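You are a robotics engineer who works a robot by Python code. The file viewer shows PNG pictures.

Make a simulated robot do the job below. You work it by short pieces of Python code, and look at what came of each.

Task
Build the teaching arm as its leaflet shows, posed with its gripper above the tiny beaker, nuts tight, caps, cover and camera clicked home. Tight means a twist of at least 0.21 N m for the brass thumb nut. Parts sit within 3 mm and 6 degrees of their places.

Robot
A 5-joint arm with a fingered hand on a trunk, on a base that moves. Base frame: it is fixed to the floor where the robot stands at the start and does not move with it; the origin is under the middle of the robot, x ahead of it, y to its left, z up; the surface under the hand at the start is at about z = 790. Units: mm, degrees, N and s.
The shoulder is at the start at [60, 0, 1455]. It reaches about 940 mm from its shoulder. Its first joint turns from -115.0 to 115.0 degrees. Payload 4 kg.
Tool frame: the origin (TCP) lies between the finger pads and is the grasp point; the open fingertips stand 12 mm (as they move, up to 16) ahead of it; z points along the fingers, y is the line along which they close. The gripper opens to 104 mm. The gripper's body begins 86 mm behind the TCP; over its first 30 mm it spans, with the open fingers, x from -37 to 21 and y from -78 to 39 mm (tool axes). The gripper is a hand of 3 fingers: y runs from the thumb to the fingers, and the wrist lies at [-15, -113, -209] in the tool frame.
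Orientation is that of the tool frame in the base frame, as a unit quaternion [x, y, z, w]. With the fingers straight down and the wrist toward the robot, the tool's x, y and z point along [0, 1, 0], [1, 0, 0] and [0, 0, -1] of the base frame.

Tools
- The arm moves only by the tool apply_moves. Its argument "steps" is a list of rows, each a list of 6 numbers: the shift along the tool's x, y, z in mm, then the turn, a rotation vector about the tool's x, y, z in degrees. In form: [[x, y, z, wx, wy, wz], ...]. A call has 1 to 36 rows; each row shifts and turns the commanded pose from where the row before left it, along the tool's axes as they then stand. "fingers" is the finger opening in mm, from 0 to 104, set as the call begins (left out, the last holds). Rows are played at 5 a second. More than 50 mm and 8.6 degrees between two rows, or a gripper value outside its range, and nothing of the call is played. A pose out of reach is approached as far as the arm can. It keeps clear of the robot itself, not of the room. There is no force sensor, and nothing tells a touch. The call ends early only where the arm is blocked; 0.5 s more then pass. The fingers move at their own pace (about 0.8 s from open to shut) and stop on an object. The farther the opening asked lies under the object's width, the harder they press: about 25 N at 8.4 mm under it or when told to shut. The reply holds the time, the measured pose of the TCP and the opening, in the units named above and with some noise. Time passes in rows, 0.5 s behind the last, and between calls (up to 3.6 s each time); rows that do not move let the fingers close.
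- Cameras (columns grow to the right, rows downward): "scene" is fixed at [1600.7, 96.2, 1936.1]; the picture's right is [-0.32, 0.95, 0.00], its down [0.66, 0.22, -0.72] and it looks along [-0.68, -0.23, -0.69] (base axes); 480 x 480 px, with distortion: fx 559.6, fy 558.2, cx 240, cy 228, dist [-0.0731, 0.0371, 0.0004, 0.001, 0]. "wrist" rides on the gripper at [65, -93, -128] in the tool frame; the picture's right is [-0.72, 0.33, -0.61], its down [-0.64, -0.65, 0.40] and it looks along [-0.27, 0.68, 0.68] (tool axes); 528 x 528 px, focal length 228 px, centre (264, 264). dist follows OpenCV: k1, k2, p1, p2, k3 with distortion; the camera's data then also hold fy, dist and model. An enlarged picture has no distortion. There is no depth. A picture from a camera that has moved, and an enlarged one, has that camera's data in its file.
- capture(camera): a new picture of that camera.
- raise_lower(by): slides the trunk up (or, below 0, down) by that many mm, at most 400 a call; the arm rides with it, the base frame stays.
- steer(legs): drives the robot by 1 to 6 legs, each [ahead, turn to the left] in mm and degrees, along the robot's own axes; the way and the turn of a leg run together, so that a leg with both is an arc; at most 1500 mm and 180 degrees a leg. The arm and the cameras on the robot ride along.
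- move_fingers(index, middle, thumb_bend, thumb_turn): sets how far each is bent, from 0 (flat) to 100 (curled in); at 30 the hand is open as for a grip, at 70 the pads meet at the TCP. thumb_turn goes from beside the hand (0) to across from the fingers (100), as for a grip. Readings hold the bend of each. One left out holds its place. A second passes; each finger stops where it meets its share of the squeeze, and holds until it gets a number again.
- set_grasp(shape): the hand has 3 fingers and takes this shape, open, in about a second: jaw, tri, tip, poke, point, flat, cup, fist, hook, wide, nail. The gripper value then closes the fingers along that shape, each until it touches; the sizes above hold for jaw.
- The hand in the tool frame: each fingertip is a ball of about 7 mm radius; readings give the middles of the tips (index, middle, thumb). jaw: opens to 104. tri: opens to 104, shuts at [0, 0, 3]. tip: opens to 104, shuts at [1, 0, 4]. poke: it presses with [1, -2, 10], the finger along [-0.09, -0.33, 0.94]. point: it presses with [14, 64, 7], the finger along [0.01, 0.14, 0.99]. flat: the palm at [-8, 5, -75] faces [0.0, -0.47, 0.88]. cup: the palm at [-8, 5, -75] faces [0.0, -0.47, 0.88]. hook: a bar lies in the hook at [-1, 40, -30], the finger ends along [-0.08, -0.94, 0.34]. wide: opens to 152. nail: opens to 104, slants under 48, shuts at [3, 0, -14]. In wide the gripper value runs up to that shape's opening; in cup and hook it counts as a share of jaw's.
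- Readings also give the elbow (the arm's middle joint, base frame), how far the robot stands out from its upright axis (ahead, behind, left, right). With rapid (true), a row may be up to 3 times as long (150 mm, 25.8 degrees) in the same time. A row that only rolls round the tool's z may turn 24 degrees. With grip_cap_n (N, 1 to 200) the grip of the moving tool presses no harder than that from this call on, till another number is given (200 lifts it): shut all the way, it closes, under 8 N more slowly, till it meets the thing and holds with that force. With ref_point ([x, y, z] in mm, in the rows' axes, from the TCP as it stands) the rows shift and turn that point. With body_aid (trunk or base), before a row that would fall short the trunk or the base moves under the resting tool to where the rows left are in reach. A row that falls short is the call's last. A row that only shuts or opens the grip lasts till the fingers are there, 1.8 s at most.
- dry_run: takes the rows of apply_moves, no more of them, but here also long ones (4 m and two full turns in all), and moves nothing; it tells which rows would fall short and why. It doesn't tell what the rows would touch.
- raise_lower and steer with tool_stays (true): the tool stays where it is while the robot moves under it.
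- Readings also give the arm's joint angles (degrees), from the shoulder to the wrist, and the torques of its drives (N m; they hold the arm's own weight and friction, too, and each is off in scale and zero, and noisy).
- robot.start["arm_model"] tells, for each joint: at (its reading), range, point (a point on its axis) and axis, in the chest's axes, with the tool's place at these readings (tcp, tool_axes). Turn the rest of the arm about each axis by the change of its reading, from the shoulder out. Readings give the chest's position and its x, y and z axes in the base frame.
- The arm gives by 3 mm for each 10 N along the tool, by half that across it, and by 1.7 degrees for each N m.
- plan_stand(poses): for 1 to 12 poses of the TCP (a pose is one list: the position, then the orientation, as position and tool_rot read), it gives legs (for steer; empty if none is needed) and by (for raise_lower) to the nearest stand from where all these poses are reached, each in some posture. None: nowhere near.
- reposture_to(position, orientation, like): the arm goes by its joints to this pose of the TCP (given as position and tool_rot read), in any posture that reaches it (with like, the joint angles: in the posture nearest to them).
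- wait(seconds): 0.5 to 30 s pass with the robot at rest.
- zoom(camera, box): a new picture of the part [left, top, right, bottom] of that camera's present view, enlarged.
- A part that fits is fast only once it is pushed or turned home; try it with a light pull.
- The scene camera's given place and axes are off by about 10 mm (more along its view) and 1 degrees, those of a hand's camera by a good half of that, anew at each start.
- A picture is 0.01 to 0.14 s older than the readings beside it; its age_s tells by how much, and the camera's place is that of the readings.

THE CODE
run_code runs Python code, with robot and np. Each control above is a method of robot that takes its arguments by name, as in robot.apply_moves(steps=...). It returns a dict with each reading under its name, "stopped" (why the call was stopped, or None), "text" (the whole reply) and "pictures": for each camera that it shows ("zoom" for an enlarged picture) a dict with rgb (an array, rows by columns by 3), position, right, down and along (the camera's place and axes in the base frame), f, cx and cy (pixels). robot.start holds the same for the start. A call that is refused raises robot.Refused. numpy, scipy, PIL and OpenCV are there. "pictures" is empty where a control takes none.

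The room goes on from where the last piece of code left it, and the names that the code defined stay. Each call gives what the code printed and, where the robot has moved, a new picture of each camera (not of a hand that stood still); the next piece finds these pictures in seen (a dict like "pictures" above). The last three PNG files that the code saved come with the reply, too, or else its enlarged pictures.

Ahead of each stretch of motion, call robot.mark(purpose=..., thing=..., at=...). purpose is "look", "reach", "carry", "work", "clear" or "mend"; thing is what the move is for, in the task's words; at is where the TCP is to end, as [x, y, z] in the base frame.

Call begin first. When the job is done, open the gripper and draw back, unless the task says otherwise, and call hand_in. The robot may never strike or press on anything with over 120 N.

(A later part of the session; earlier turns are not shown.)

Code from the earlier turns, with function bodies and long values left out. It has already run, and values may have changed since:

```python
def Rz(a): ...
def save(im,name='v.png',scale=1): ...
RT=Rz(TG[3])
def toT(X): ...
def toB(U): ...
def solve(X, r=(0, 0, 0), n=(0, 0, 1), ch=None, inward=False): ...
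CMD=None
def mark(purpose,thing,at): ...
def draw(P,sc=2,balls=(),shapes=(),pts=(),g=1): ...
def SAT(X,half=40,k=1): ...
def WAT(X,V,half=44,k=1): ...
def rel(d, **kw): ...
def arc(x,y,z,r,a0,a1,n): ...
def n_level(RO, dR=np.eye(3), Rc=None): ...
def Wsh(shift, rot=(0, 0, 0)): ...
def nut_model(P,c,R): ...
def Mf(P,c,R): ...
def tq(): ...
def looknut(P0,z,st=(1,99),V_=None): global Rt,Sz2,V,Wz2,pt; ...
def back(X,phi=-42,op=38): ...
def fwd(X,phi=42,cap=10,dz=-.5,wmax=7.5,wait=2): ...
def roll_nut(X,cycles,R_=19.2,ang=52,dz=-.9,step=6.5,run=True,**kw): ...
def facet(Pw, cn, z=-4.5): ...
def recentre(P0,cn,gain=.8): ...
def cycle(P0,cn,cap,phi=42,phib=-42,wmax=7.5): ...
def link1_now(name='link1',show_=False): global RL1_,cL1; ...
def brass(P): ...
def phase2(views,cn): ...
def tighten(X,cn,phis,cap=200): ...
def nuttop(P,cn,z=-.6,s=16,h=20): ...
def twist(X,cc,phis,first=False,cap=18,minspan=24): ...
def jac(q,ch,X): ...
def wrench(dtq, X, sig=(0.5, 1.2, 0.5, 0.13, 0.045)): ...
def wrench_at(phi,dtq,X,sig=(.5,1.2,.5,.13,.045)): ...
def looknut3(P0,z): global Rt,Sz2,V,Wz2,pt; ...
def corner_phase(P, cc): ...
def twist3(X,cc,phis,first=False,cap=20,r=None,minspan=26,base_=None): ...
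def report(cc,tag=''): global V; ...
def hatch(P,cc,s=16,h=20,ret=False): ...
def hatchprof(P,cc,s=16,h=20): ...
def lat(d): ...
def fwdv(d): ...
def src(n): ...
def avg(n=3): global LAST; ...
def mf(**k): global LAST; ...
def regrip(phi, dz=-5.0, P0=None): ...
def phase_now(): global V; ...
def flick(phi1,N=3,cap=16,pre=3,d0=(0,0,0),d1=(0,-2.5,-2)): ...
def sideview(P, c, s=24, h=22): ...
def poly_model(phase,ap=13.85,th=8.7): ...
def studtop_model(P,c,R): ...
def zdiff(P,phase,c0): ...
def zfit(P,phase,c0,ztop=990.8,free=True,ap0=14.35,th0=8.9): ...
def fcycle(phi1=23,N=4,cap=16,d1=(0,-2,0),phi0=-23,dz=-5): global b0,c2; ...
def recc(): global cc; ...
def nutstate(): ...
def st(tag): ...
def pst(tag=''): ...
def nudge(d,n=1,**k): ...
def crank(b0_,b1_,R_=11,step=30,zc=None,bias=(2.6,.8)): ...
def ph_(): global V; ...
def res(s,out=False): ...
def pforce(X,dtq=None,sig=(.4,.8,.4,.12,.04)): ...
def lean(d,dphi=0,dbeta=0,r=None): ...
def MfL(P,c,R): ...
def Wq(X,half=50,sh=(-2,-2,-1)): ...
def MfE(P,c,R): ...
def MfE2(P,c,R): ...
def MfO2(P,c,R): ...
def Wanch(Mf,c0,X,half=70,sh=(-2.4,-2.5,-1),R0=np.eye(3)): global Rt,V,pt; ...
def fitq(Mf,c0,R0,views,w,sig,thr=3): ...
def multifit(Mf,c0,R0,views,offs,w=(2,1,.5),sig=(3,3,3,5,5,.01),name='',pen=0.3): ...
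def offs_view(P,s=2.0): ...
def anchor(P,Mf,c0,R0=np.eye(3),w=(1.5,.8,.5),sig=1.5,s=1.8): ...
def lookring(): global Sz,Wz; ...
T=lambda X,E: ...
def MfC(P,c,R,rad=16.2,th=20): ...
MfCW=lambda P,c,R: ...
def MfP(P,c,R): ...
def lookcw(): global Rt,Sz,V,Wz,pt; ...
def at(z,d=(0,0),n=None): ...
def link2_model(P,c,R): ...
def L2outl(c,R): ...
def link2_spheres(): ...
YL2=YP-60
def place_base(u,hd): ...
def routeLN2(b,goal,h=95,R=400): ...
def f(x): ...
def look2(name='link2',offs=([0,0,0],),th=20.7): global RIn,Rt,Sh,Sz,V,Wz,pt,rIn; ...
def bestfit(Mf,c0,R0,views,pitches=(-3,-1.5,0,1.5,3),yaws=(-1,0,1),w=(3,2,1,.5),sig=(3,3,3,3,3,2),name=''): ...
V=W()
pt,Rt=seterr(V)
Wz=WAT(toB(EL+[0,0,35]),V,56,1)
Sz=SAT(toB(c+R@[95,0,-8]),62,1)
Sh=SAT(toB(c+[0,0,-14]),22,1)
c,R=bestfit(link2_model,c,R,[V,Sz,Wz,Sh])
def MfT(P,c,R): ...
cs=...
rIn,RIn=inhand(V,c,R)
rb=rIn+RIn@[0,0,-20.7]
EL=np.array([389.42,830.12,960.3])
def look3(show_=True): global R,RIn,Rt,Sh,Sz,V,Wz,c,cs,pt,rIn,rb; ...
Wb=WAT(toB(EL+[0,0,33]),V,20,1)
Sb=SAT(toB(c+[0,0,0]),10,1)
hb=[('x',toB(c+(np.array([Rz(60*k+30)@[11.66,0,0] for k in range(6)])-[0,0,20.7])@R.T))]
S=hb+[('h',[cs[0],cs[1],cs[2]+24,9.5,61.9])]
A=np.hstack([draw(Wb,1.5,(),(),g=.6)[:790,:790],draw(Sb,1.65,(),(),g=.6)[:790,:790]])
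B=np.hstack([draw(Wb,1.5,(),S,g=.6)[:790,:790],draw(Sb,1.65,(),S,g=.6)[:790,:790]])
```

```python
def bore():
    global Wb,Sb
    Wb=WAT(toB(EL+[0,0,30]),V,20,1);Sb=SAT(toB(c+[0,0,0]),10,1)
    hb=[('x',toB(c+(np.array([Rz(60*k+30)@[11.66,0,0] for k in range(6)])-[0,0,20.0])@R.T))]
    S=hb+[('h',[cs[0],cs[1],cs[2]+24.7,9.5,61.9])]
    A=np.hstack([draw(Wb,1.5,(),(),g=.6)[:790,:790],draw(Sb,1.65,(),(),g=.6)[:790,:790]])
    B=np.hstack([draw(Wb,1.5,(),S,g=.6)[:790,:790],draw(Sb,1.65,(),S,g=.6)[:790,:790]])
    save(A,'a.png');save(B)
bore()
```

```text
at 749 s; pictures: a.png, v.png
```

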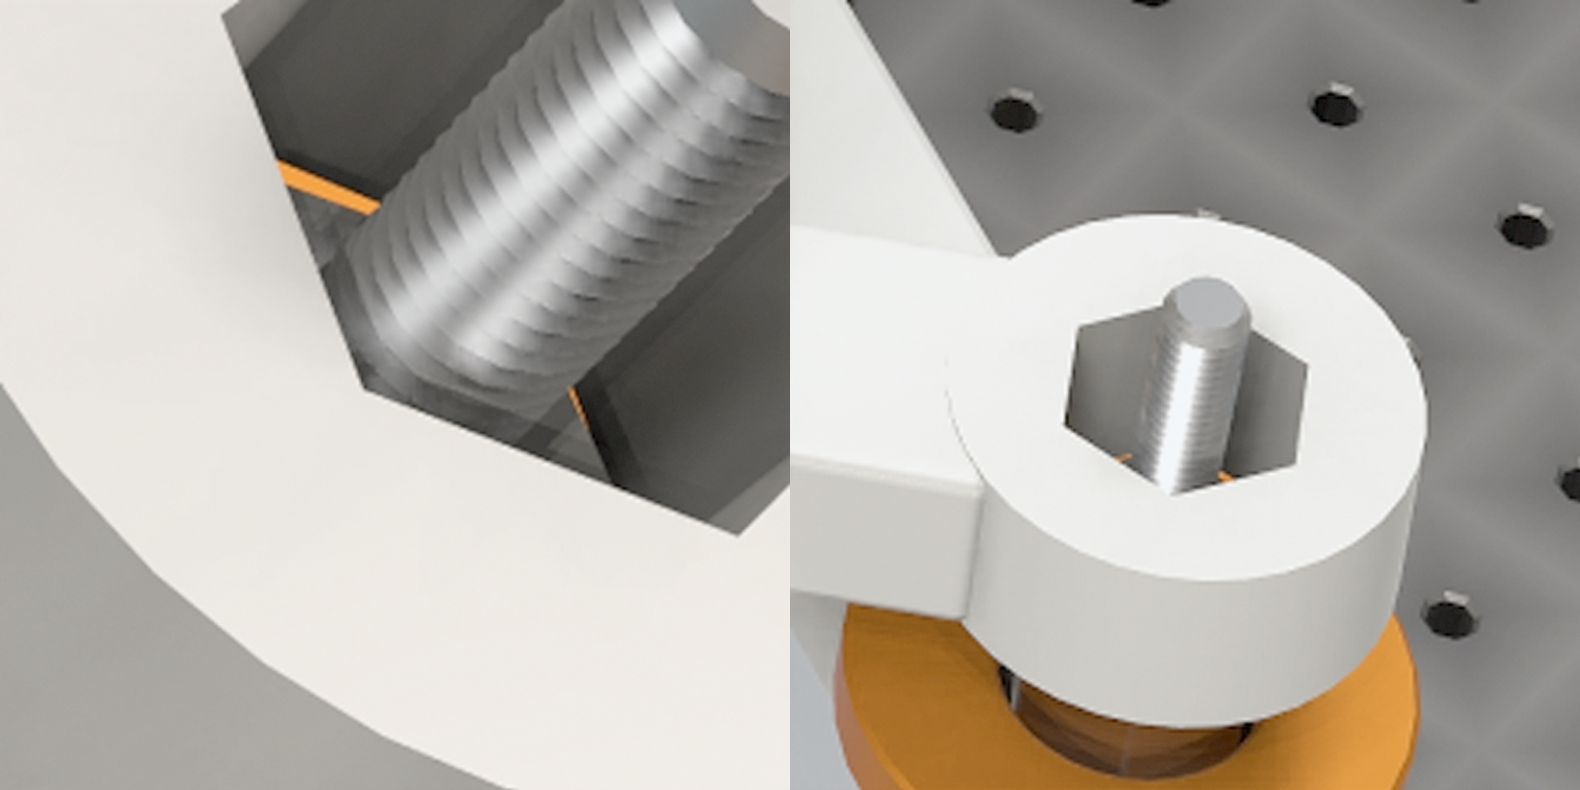

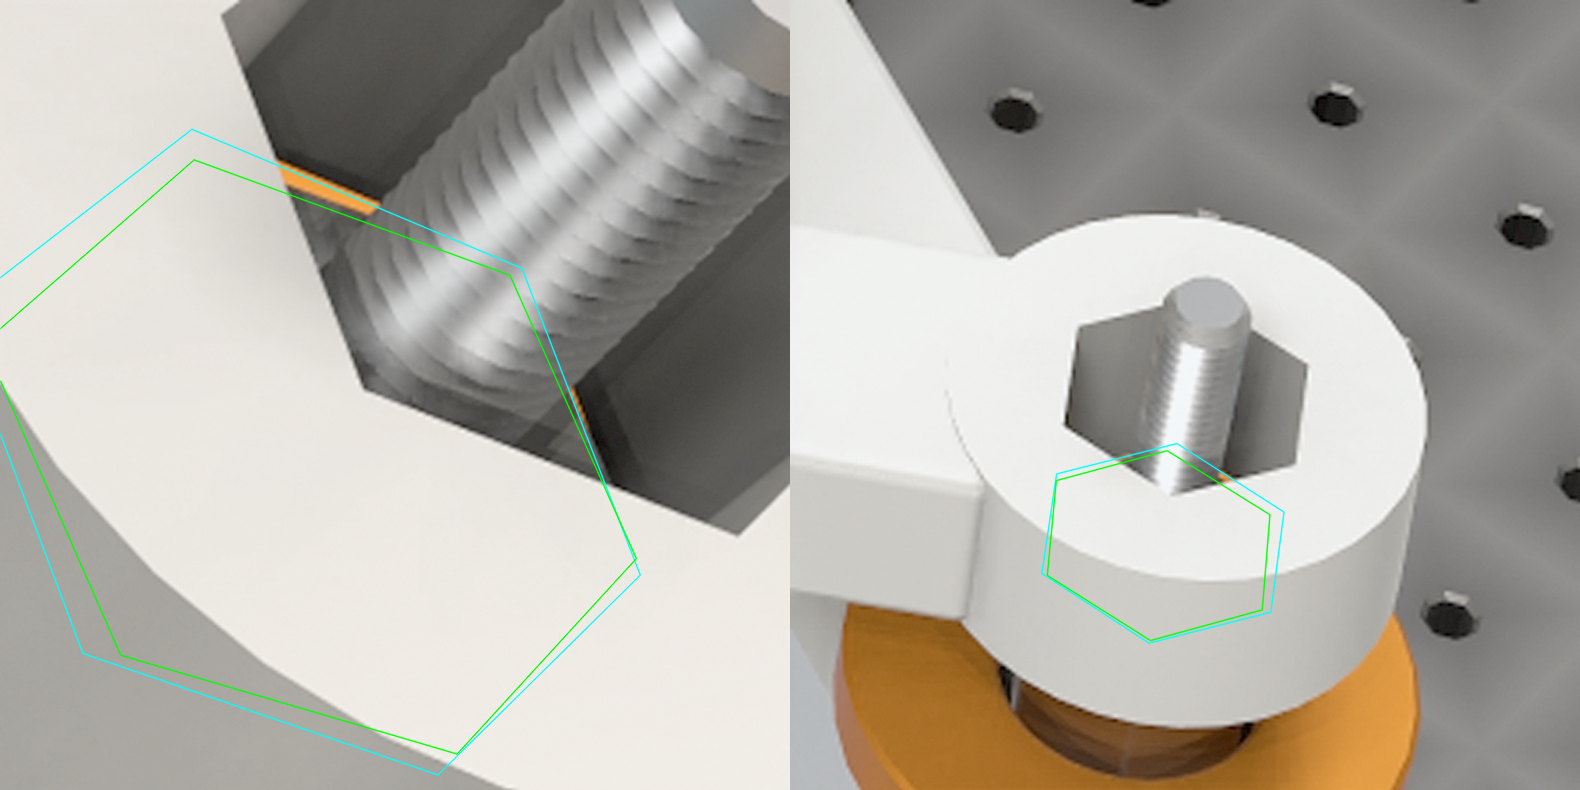

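```python
mark('mend','link 2',toB([432.7,756.2,997]))
rel([[0.95,-0.95,1.0]],r=rb,vmax=.8,v0=.6,v1=.6)
look3();
```

```text
locate n 33 rms 0.23 shift(T) [-2.18 -2.86  0.52] rot [-0.07 -0.03  0.06]
true T [433.   757.03 997.59] ERR(T) [ 0.57 -1.26  2.87] rot err(T) [ 0.26 -0.14 -0.05]
 c [ 389.79  830.14 1003.71] yaw -60.64 tilt [-0.16 -0.15] pitch 0.02 roll 0.13 inl 425 / 554
   in hand [ 84.02   1.36 -13.76] moved [ 0.82 -0.49  2.64] rot [ 0.07 -1.83  0.32]
stud c [389.79 830.32 960.59] yaw 0.00 tilt [ 0. -0.] inl 77 / 81 all [77, 77, 77, 77, 77]
bottom off [ 0.06 -0.13 22.42] top off [ 0.   -0.18 43.12]
at 751 s; pictures: scene, wrist, a.png, v.png
```

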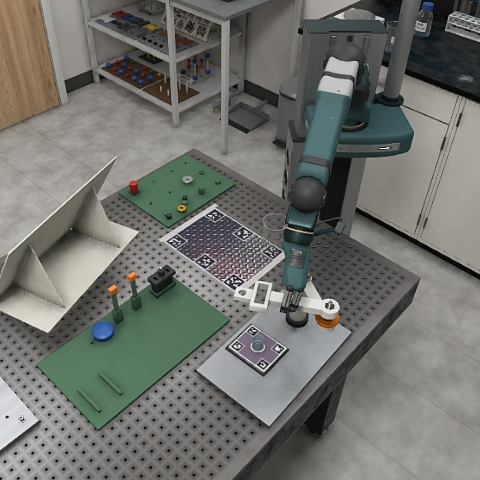

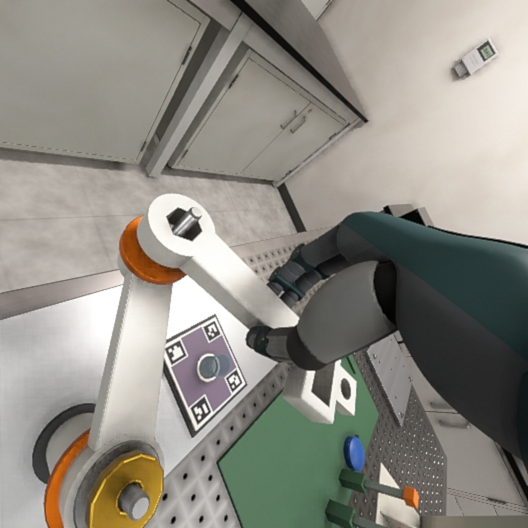

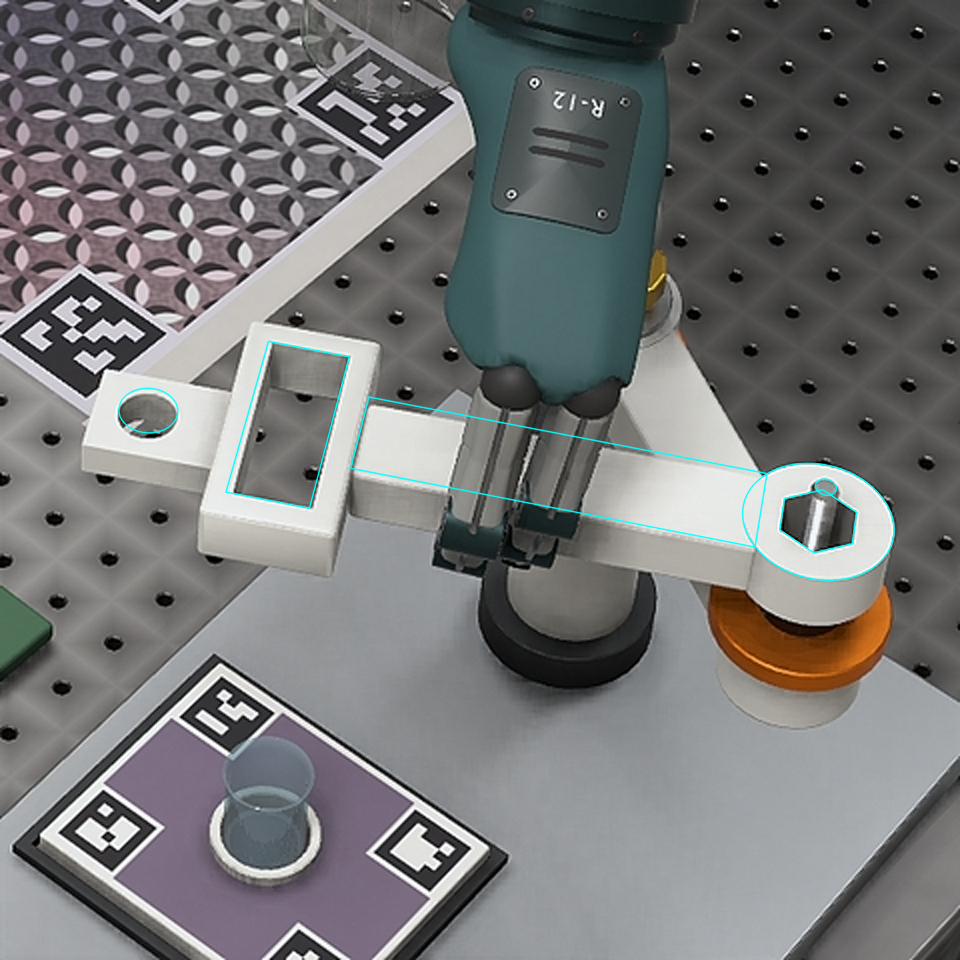

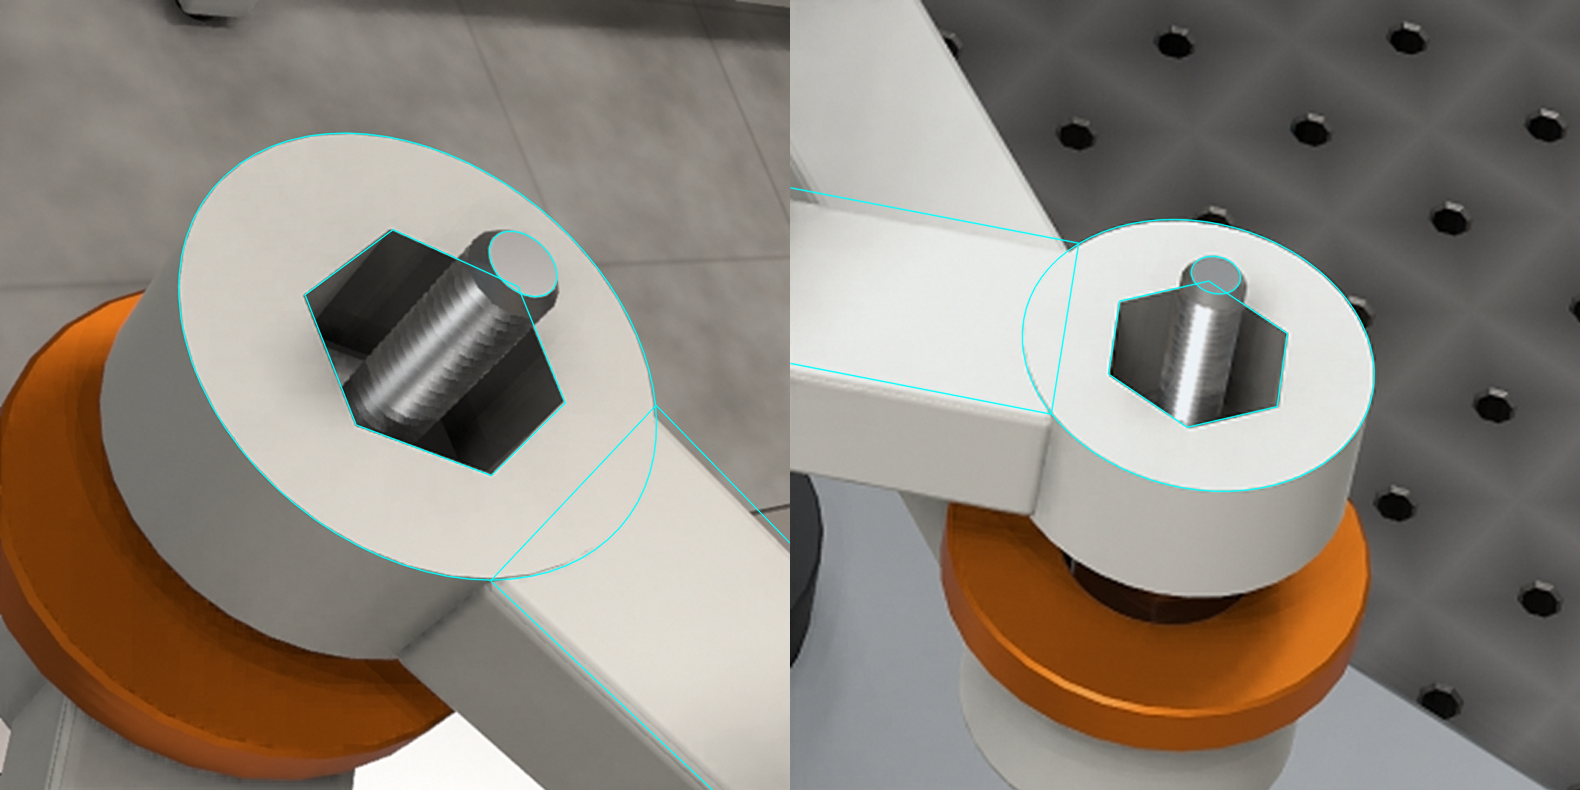

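```python
mark('carry','link 2',toB([433,757,984]))
rel([[0,0,-7]],r=rb,vmax=2,v0=1,v1=1.5)
look3();
```

```text
locate n 31 rms 0.23 shift(T) [-2.07 -2.2  -1.54] rot [ 0.01 -0.02 -0.02]
true T [433.17 756.96 990.6 ] ERR(T) [ 0.78 -1.3   2.88] rot err(T) [ 0.32 -0.13 -0.09]
 c [ 390.33  829.19 1002.07] yaw -59.93 tilt [ 1.52 -3.36] pitch -3.59 roll 0.27 inl 423 / 587
   in hand [ 82.62   1.11 -18.92] moved [-1.41 -0.25 -5.16] rot [-0.3   3.56 -0.75]
stud c [389.79 830.31 960.57] yaw 0.00 tilt [ 0. -0.] inl 79 / 82 all [77, 79, 77, 78, 78]
bottom off [-0.    0.1  20.83] top off [ 0.55 -1.12 41.5 ]
at 752 s; pictures: scene, wrist, a.png, v.png
```

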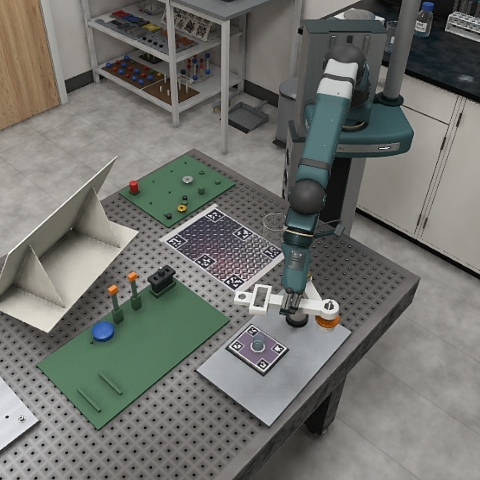

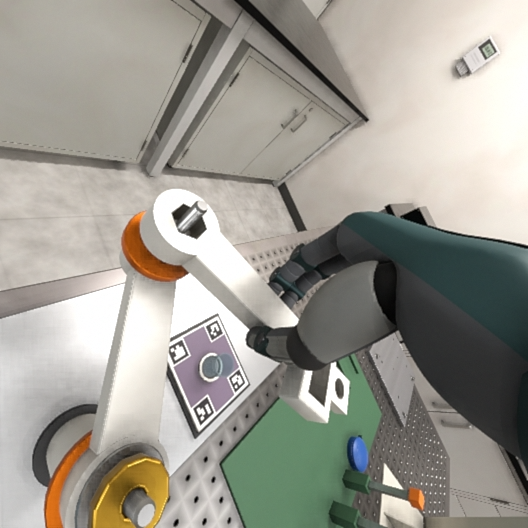

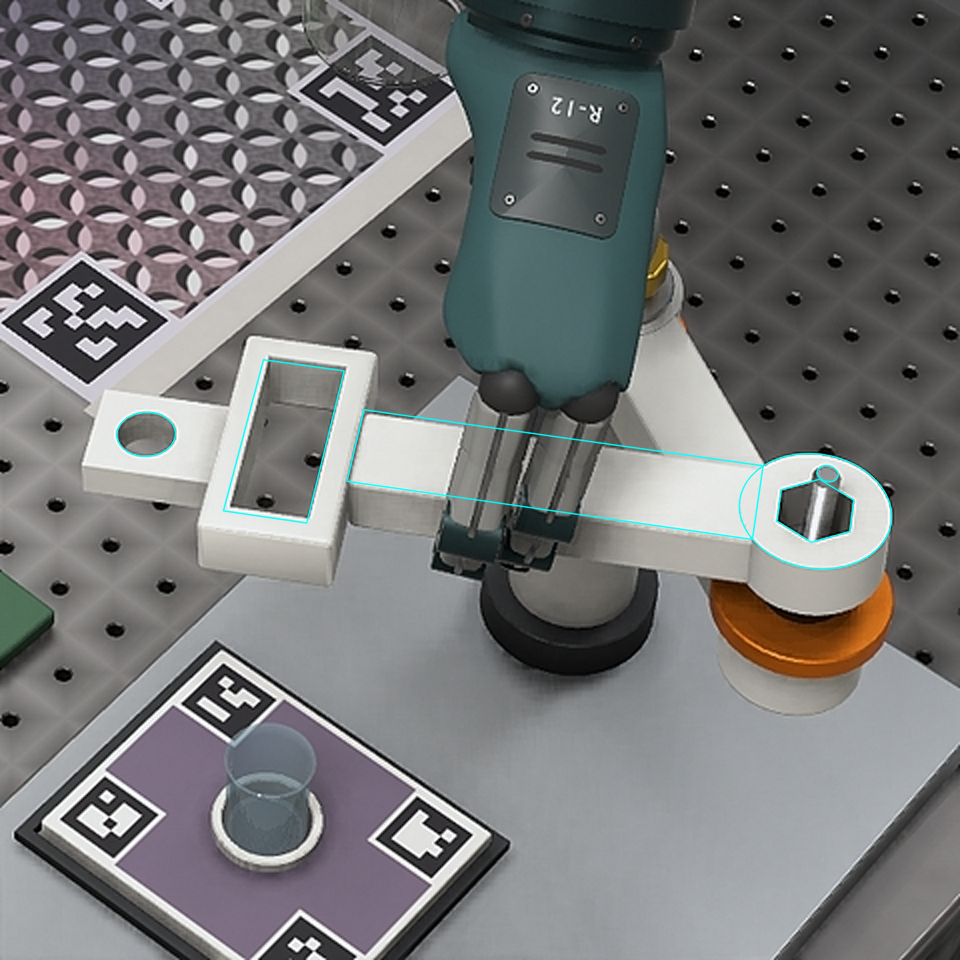

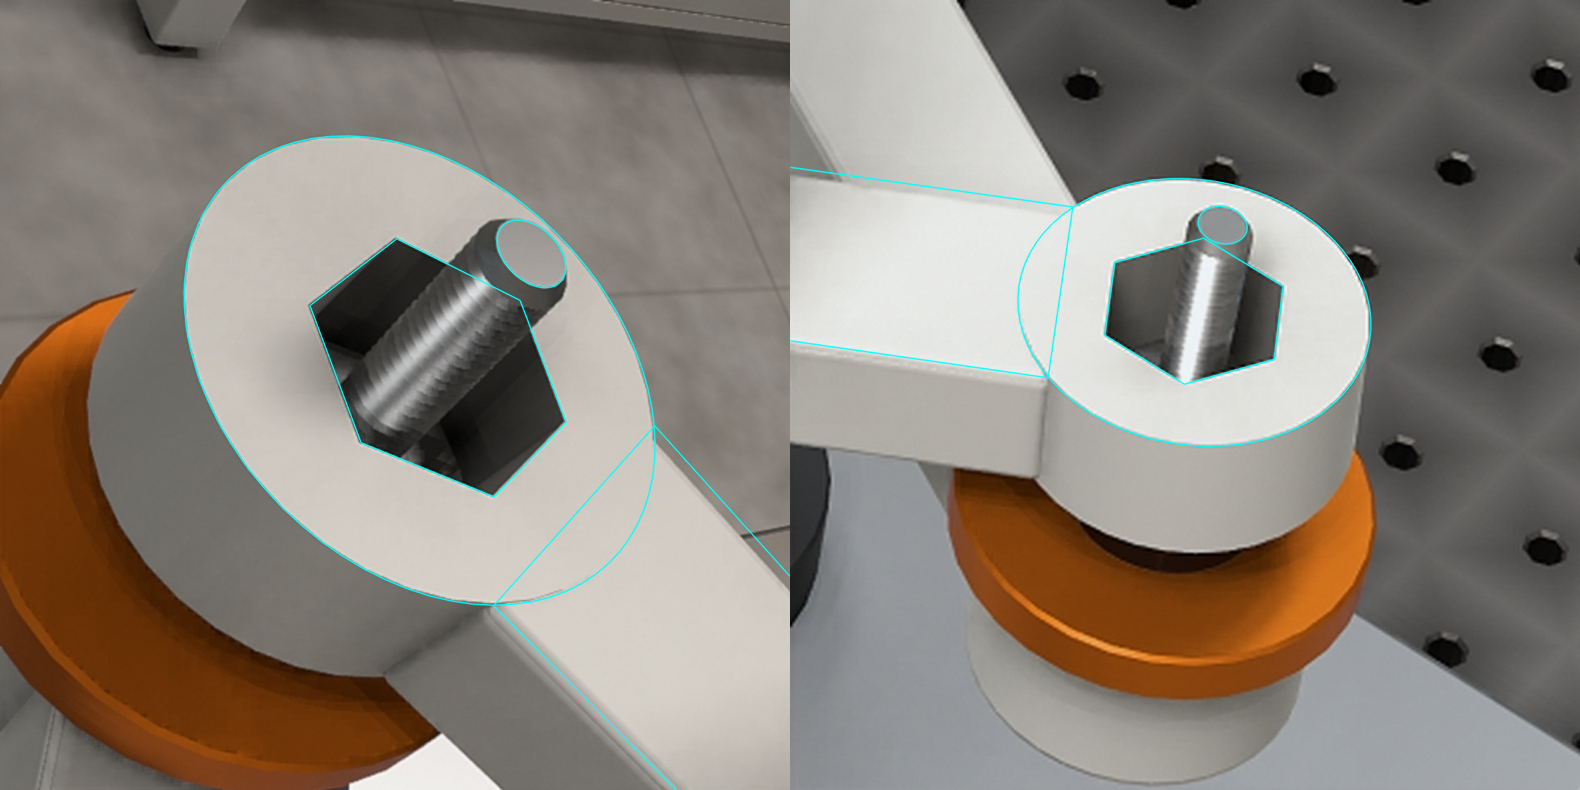

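```python
mark('mend','link 2',toB([432.4,757,990.6]))
rel([[-0.8,0.15,0]],r=rb,vmax=.5,v0=.4,v1=.4)
look3();
```

```text
locate n 29 rms 0.21 shift(T) [-2.16 -2.58 -1.67] rot [ 0.06 -0.02 -0.02]
true T [432.75 756.42 990.44] ERR(T) [ 1.09 -2.04  2.72] rot err(T) [ 0.34 -0.17 -0.11]
 c [ 390.24  828.98 1001.84] yaw -60.15 tilt [ 1.43 -3.39] pitch -3.57 roll 0.34 inl 420 / 593
   in hand [ 82.74   1.62 -18.87] moved [0.12 0.52 0.06] rot [-0.   -0.02  0.28]
stud c [389.71 830.11 960.36] yaw 0.00 tilt [-0. -0.] inl 76 / 82 all [75, 75, 75, 76, 75]
bottom off [ 0.01  0.1  20.82] top off [ 0.53 -1.12 41.48]
at 753 s; pictures: scene, wrist, a.png, v.png
```

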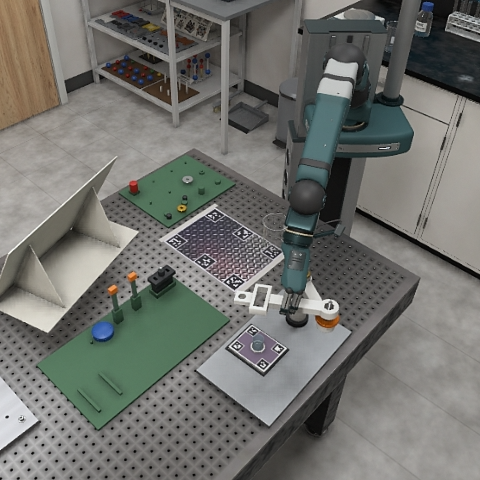

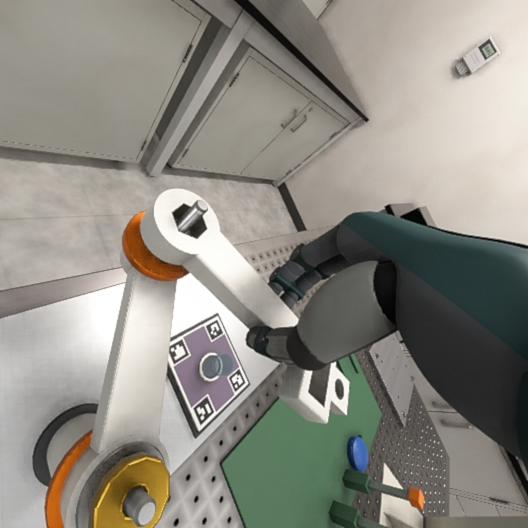

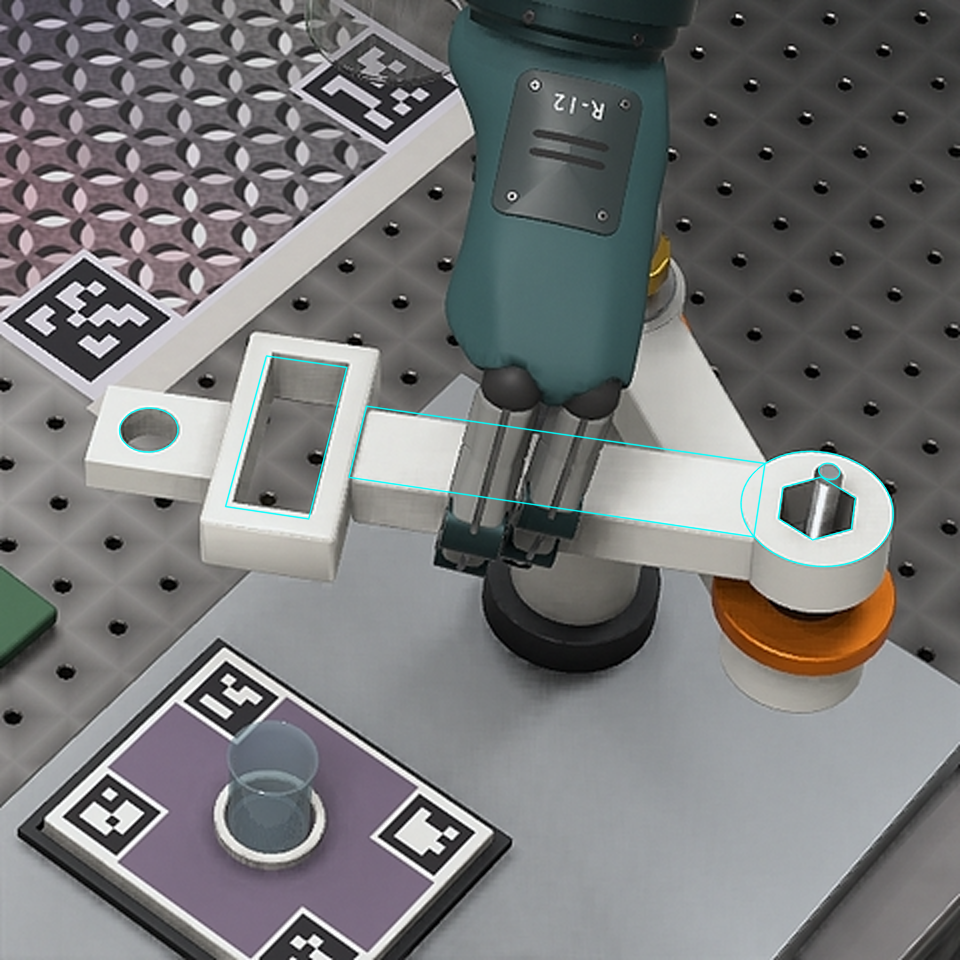

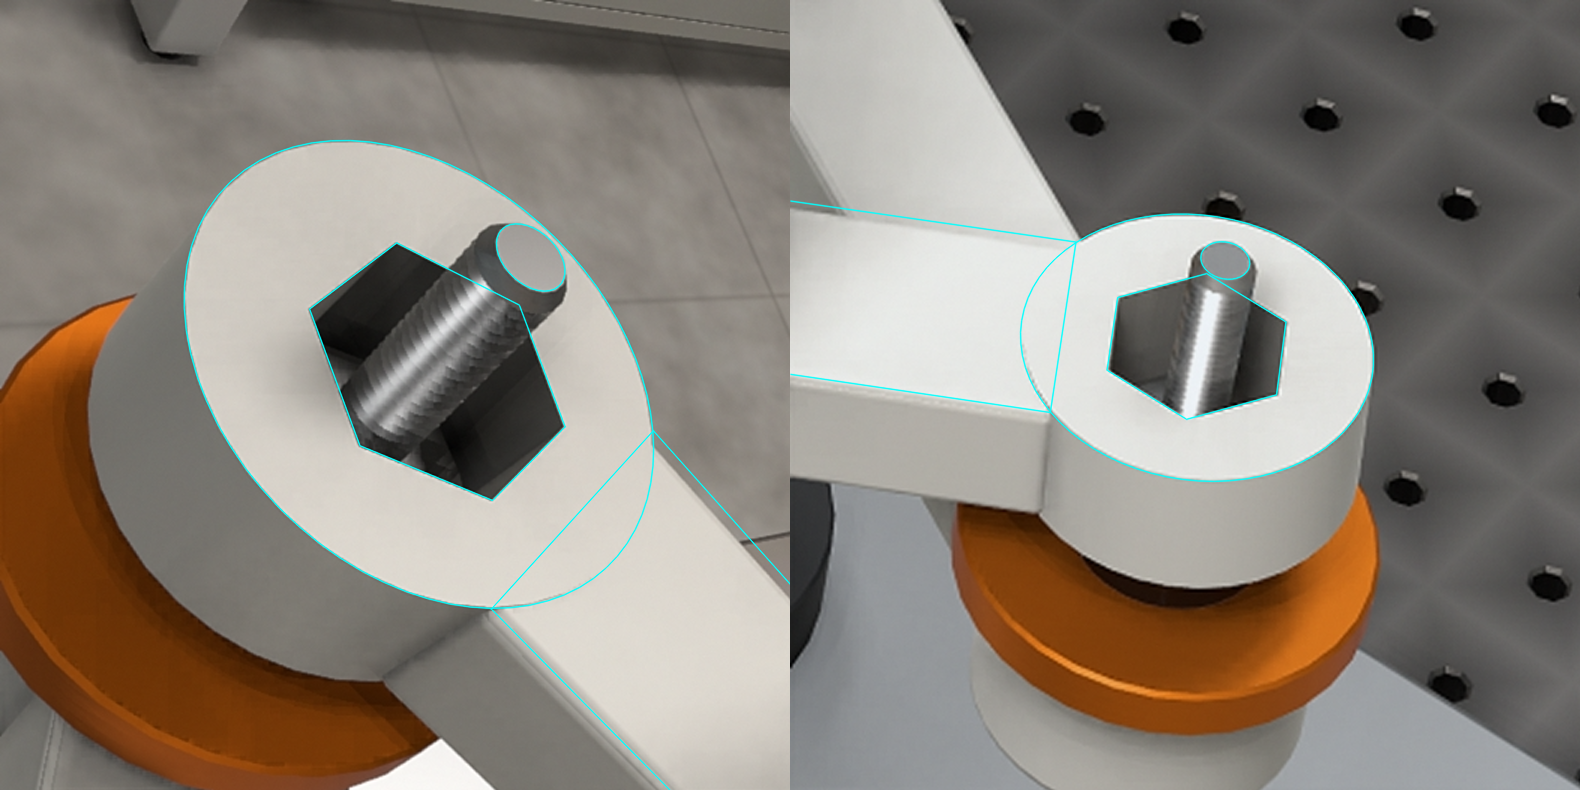

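```python
dR=Rt@CMD[1].T
n0=CMD[1].T@[0,0,-1.];nl=n_level(RIn,dR)
rh=rIn+RIn@[0,0,-19]
for f in (0,.5,.7,1):
    nn=n0+f*(nl-n0);p1,R1=solve(CMD[0]+CMD[1]@rh,rh,nn);Rp=RT.T@dR@R1@RIn
    print(f,'yaw',np.degrees(np.arctan2(Rp[1,0],Rp[0,0])),'pitch',np.degrees(Rp[2,0]),'roll',np.degrees(Rp[2,1]),(p1-CMD[0])@RT)
mark('mend','link 2',toB([436.5,758.5,994]))
rel([[0,0,0]],r=rh,n=n0+0.7*(nl-n0),vmax=1.5,wmax=.8,v0=1,v1=1)
look3();
```

```text
0 yaw -60.15605557536589 pitch -3.5644060303510314 roll 0.33162799108093527 [-0.01 -0.01  0.  ]
0.5 yaw -57.499582940070646 pitch -1.7167734470108378 roll 0.11547912314349947 [3.25 2.36 2.72]
0.7 yaw -56.429212387219984 pitch -0.9767255730719187 roll 0.028856383951175145 [4.51 3.37 3.81]
1 yaw -54.81906088877619 pitch 0.1332345432301315 roll -0.1011302814662749 [6.36 4.96 5.43]
locate n 25 rms 0.34 shift(T) [-2.72 -3.12  0.1 ] rot [0.13 0.03 0.07]
true T [437.32 759.   993.68] ERR(T) [ 1.14 -2.83  2.15] rot err(T) [ 0.14 -0.02  0.02]
 c [389.98 829.94 999.83] yaw -57.24 tilt [ 0.25 -0.25] pitch -0.25 roll -0.19 inl 403 / 561
   in hand [ 83.63   2.32 -17.67] moved [0.89 0.7  1.2 ] rot [ 0.13 -0.63  0.93]
stud c [389.9  830.08 960.45] yaw -0.00 tilt [-0. -0.] inl 81 / 84 all [80, 80, 81, 80, 80]
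bottom off [-0.01 -0.05 18.67] top off [ 0.08 -0.14 39.38]
at 754 s; pictures: scene, wrist, a.png, v.png
```

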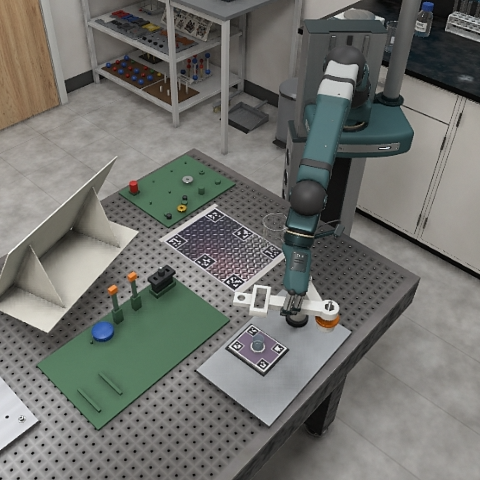

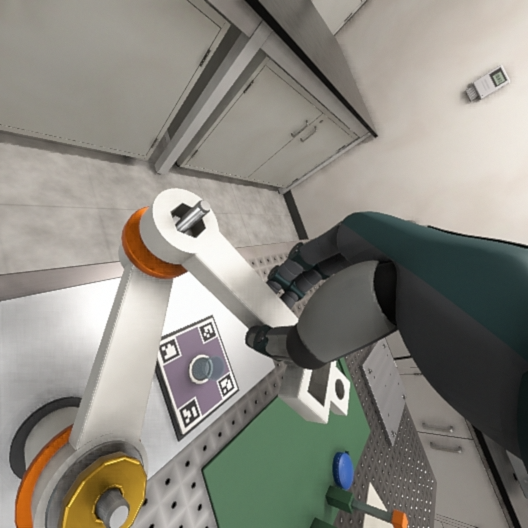

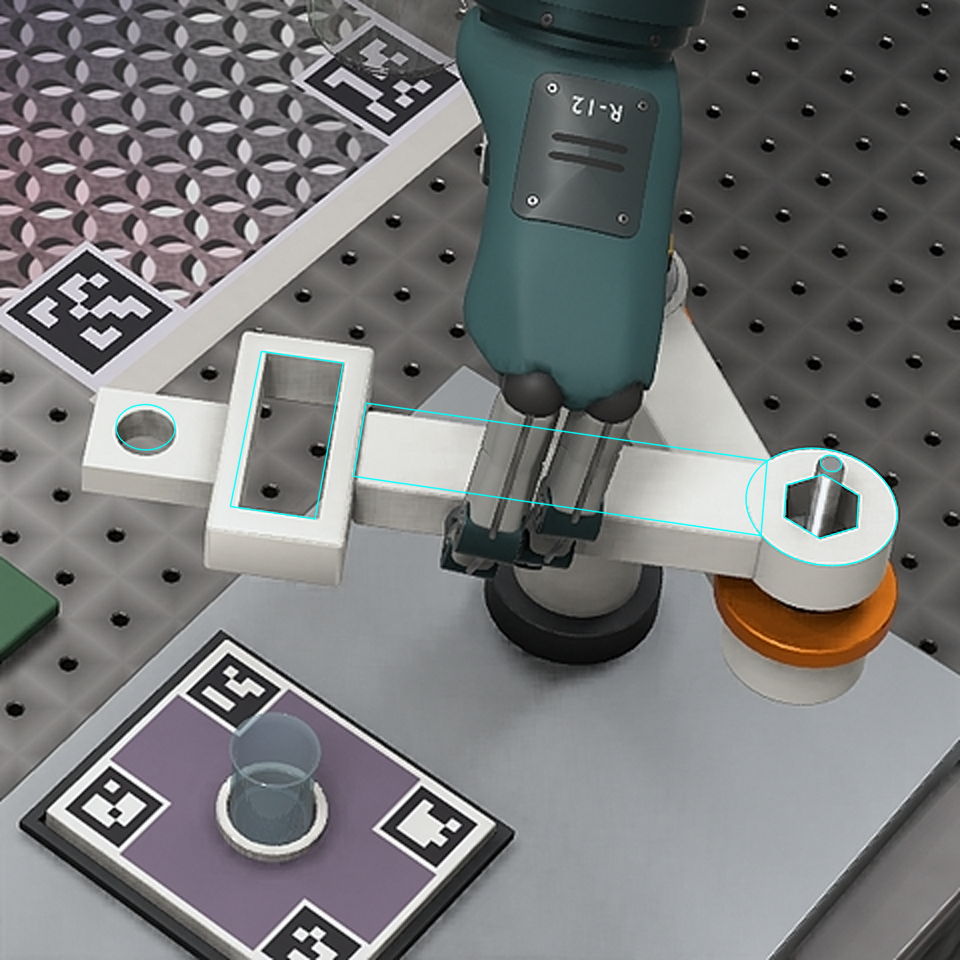

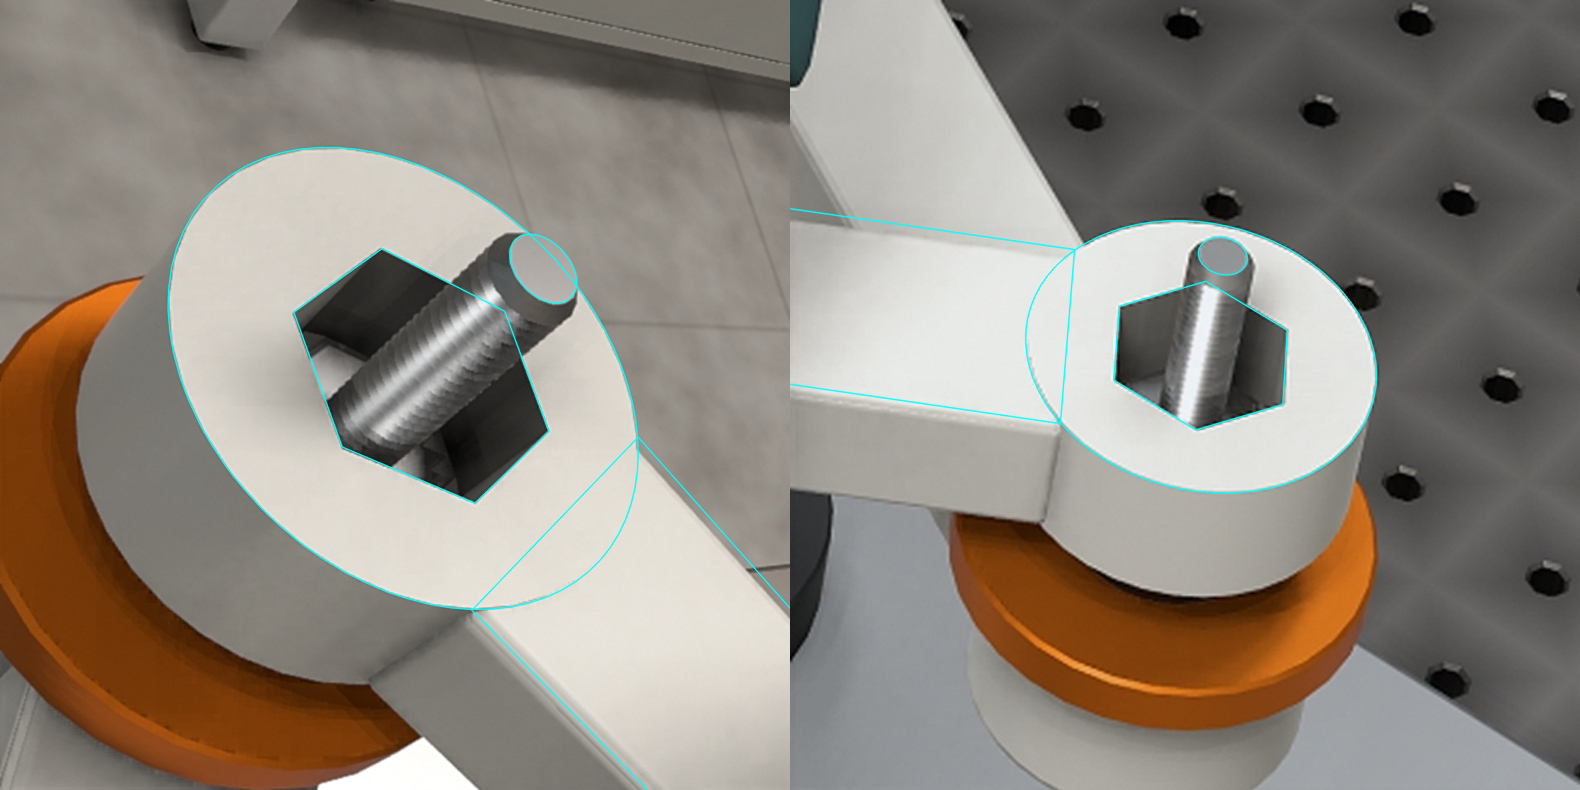

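```python
mark('carry','link 2',toB([437.3,759,983]))
rel([[0,0,-5]],r=rb,vmax=2,v0=1,v1=1.5)
look3();
```

```text
locate n 20 rms 0.13 shift(T) [-2.97 -3.15 -2.34] rot [-0.13  0.06 -0.24]
true T [436.69 759.87 987.37] ERR(T) [ 0.52 -1.94  0.84] rot err(T) [-0.06 -0.19 -0.03]
 c [389.07 830.46 992.66] yaw -56.50 tilt [0.06 0.44] pitch 0.45 roll -0.42 inl 300 / 584
   in hand [ 83.54   1.81 -17.17] moved [-0.09 -0.51  0.49] rot [ 0.16 -0.43 -0.82]
stud c [389.36 829.88 959.86] yaw 0.00 tilt [0. 0.] inl 55 / 56 all [54, 55, 53, 53, 53]
bottom off [-0.31  0.41 12.09] top off [-0.29  0.57 32.8 ]
at 755 s; pictures: scene, wrist, a.png, v.png
```

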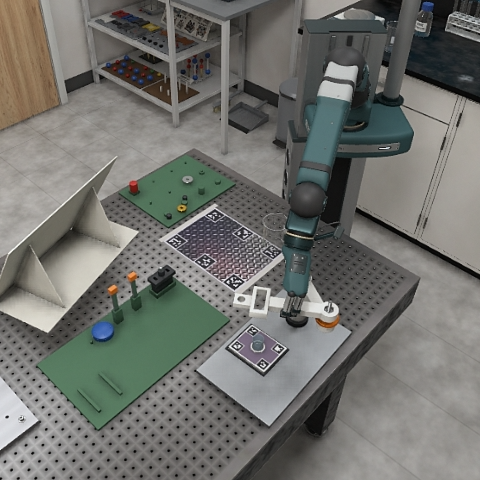

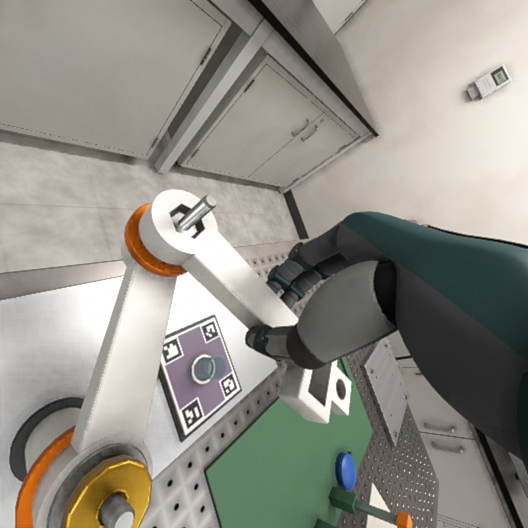

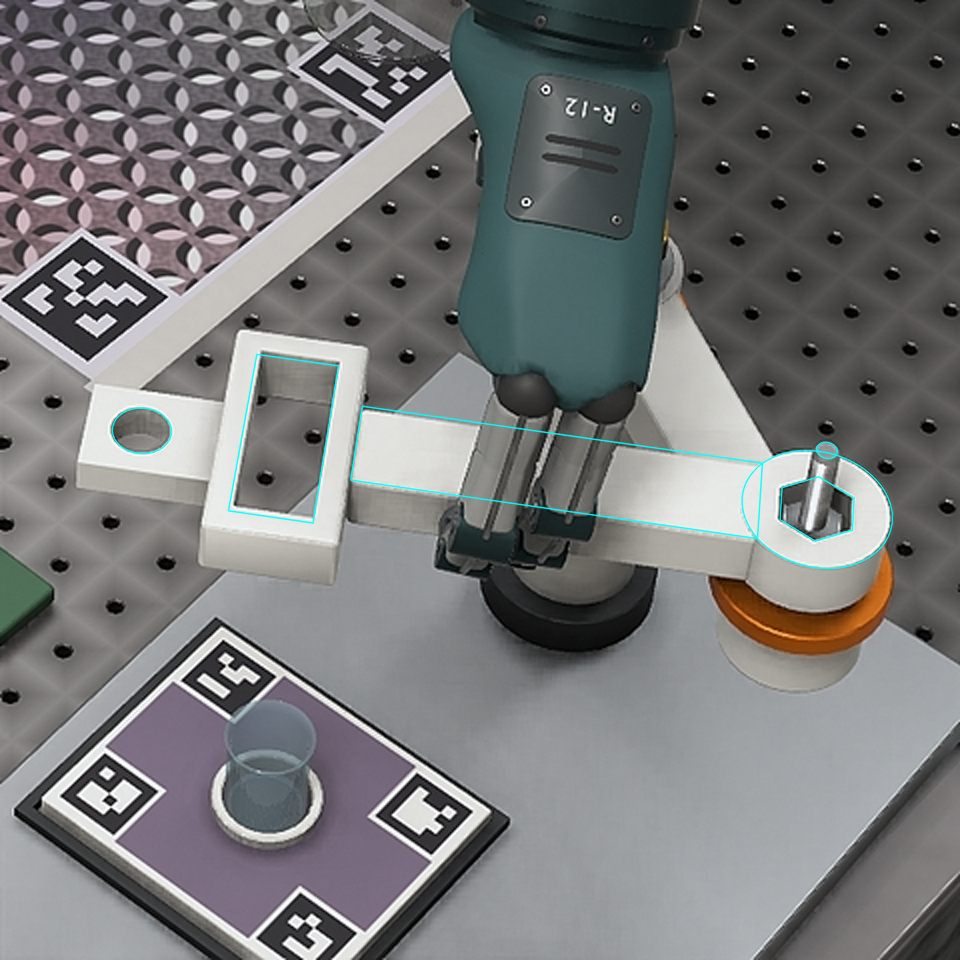

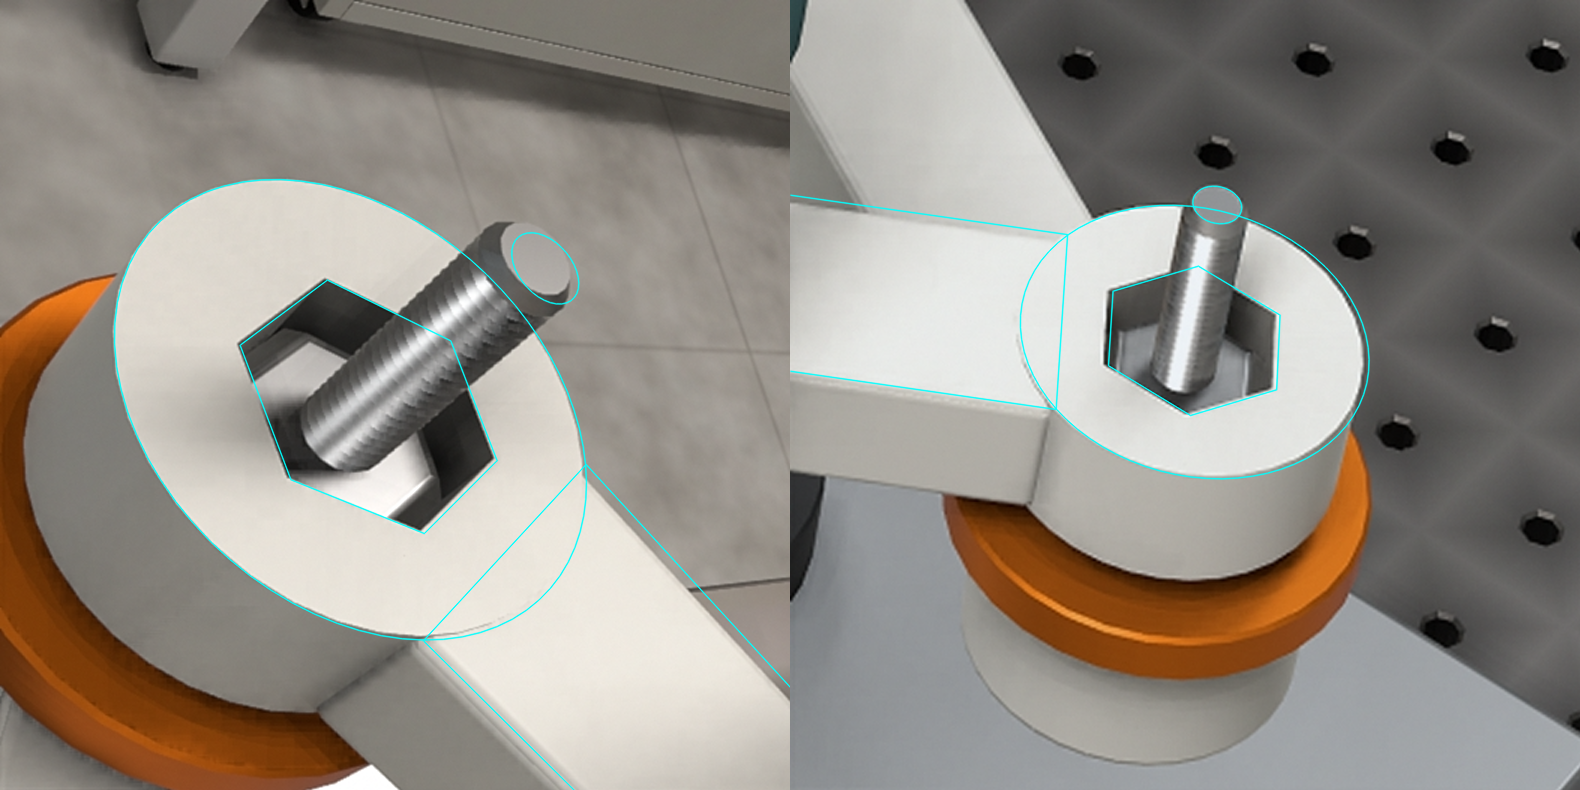

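```python
rel([[0,0,-5.4]],r=rb,vmax=2,v0=1,v1=1)
EL=np.array([389.75,830.15,960.45])
def look4():
    global V,Wz,Sz,Sh,c,R,pt,Rt,cs
    V=Wsh([-2.3,-2.7,0]);Wz=WAT(toB(EL+[0,0,35]),V,56,1);P0=Wz['position'].copy()
    Sz=SAT(toB(EL+Rz(YL2)@[95,0,20]),62,1);Sh=SAT(toB(EL+[0,0,25]),22,1)
    cs,_=multifit(MfT,EL,np.eye(3),[Sh],offs_view(Sh,.8),w=(1.5,.8,.5),sig=(2,2,.05,.01,.01,.01),name='stud(scene)',pen=1)
    anchor(Wz,MfE2,cs,s=1.5);V['position']=V['position']+Wz['position']-P0
    c,R=bestfit(link2_model,cs+[0,0,29],Rz(-57.2),[V,Sz,Wz,Sh])
    print('bottom off',c-20.7*R[:,2]-cs,'top off',c-cs)
    S=L2outl(c,R)+[('x',toB(cs+arc(0,0,57.8,2.9,0,360,36)[0]))]
    save(draw(Sz,2,(),S,g=1),'a.png');save(np.hstack([draw(Wz,1.5,(),S,g=1)[:790,:790],draw(Sh,1.65,(),S,g=1)[:790,:790]]))
look4()
```

```text
stud(scene) c [390.13 830.47 961.02] yaw -0.00 tilt [0. 0.] inl 40 / 41 all [40, 39, 40, 39, 39, 39, 39, 39, 40]
anchor c [389.78 830.06 960.56] yaw -0.00 tilt [ 0. -0.] inl 62 / 64 all [23, 62, 38, 11, 62, 62, 29, 62, 22]
 c [390.19 830.55 989.25] yaw -56.93 tilt [0.44 0.65] pitch 0.31 roll -0.72 inl 382 / 604
bottom off [-0.1  -0.16  7.53] top off [ 0.06  0.08 28.23]
at 757 s; pictures: scene, wrist, a.png, v.png
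```

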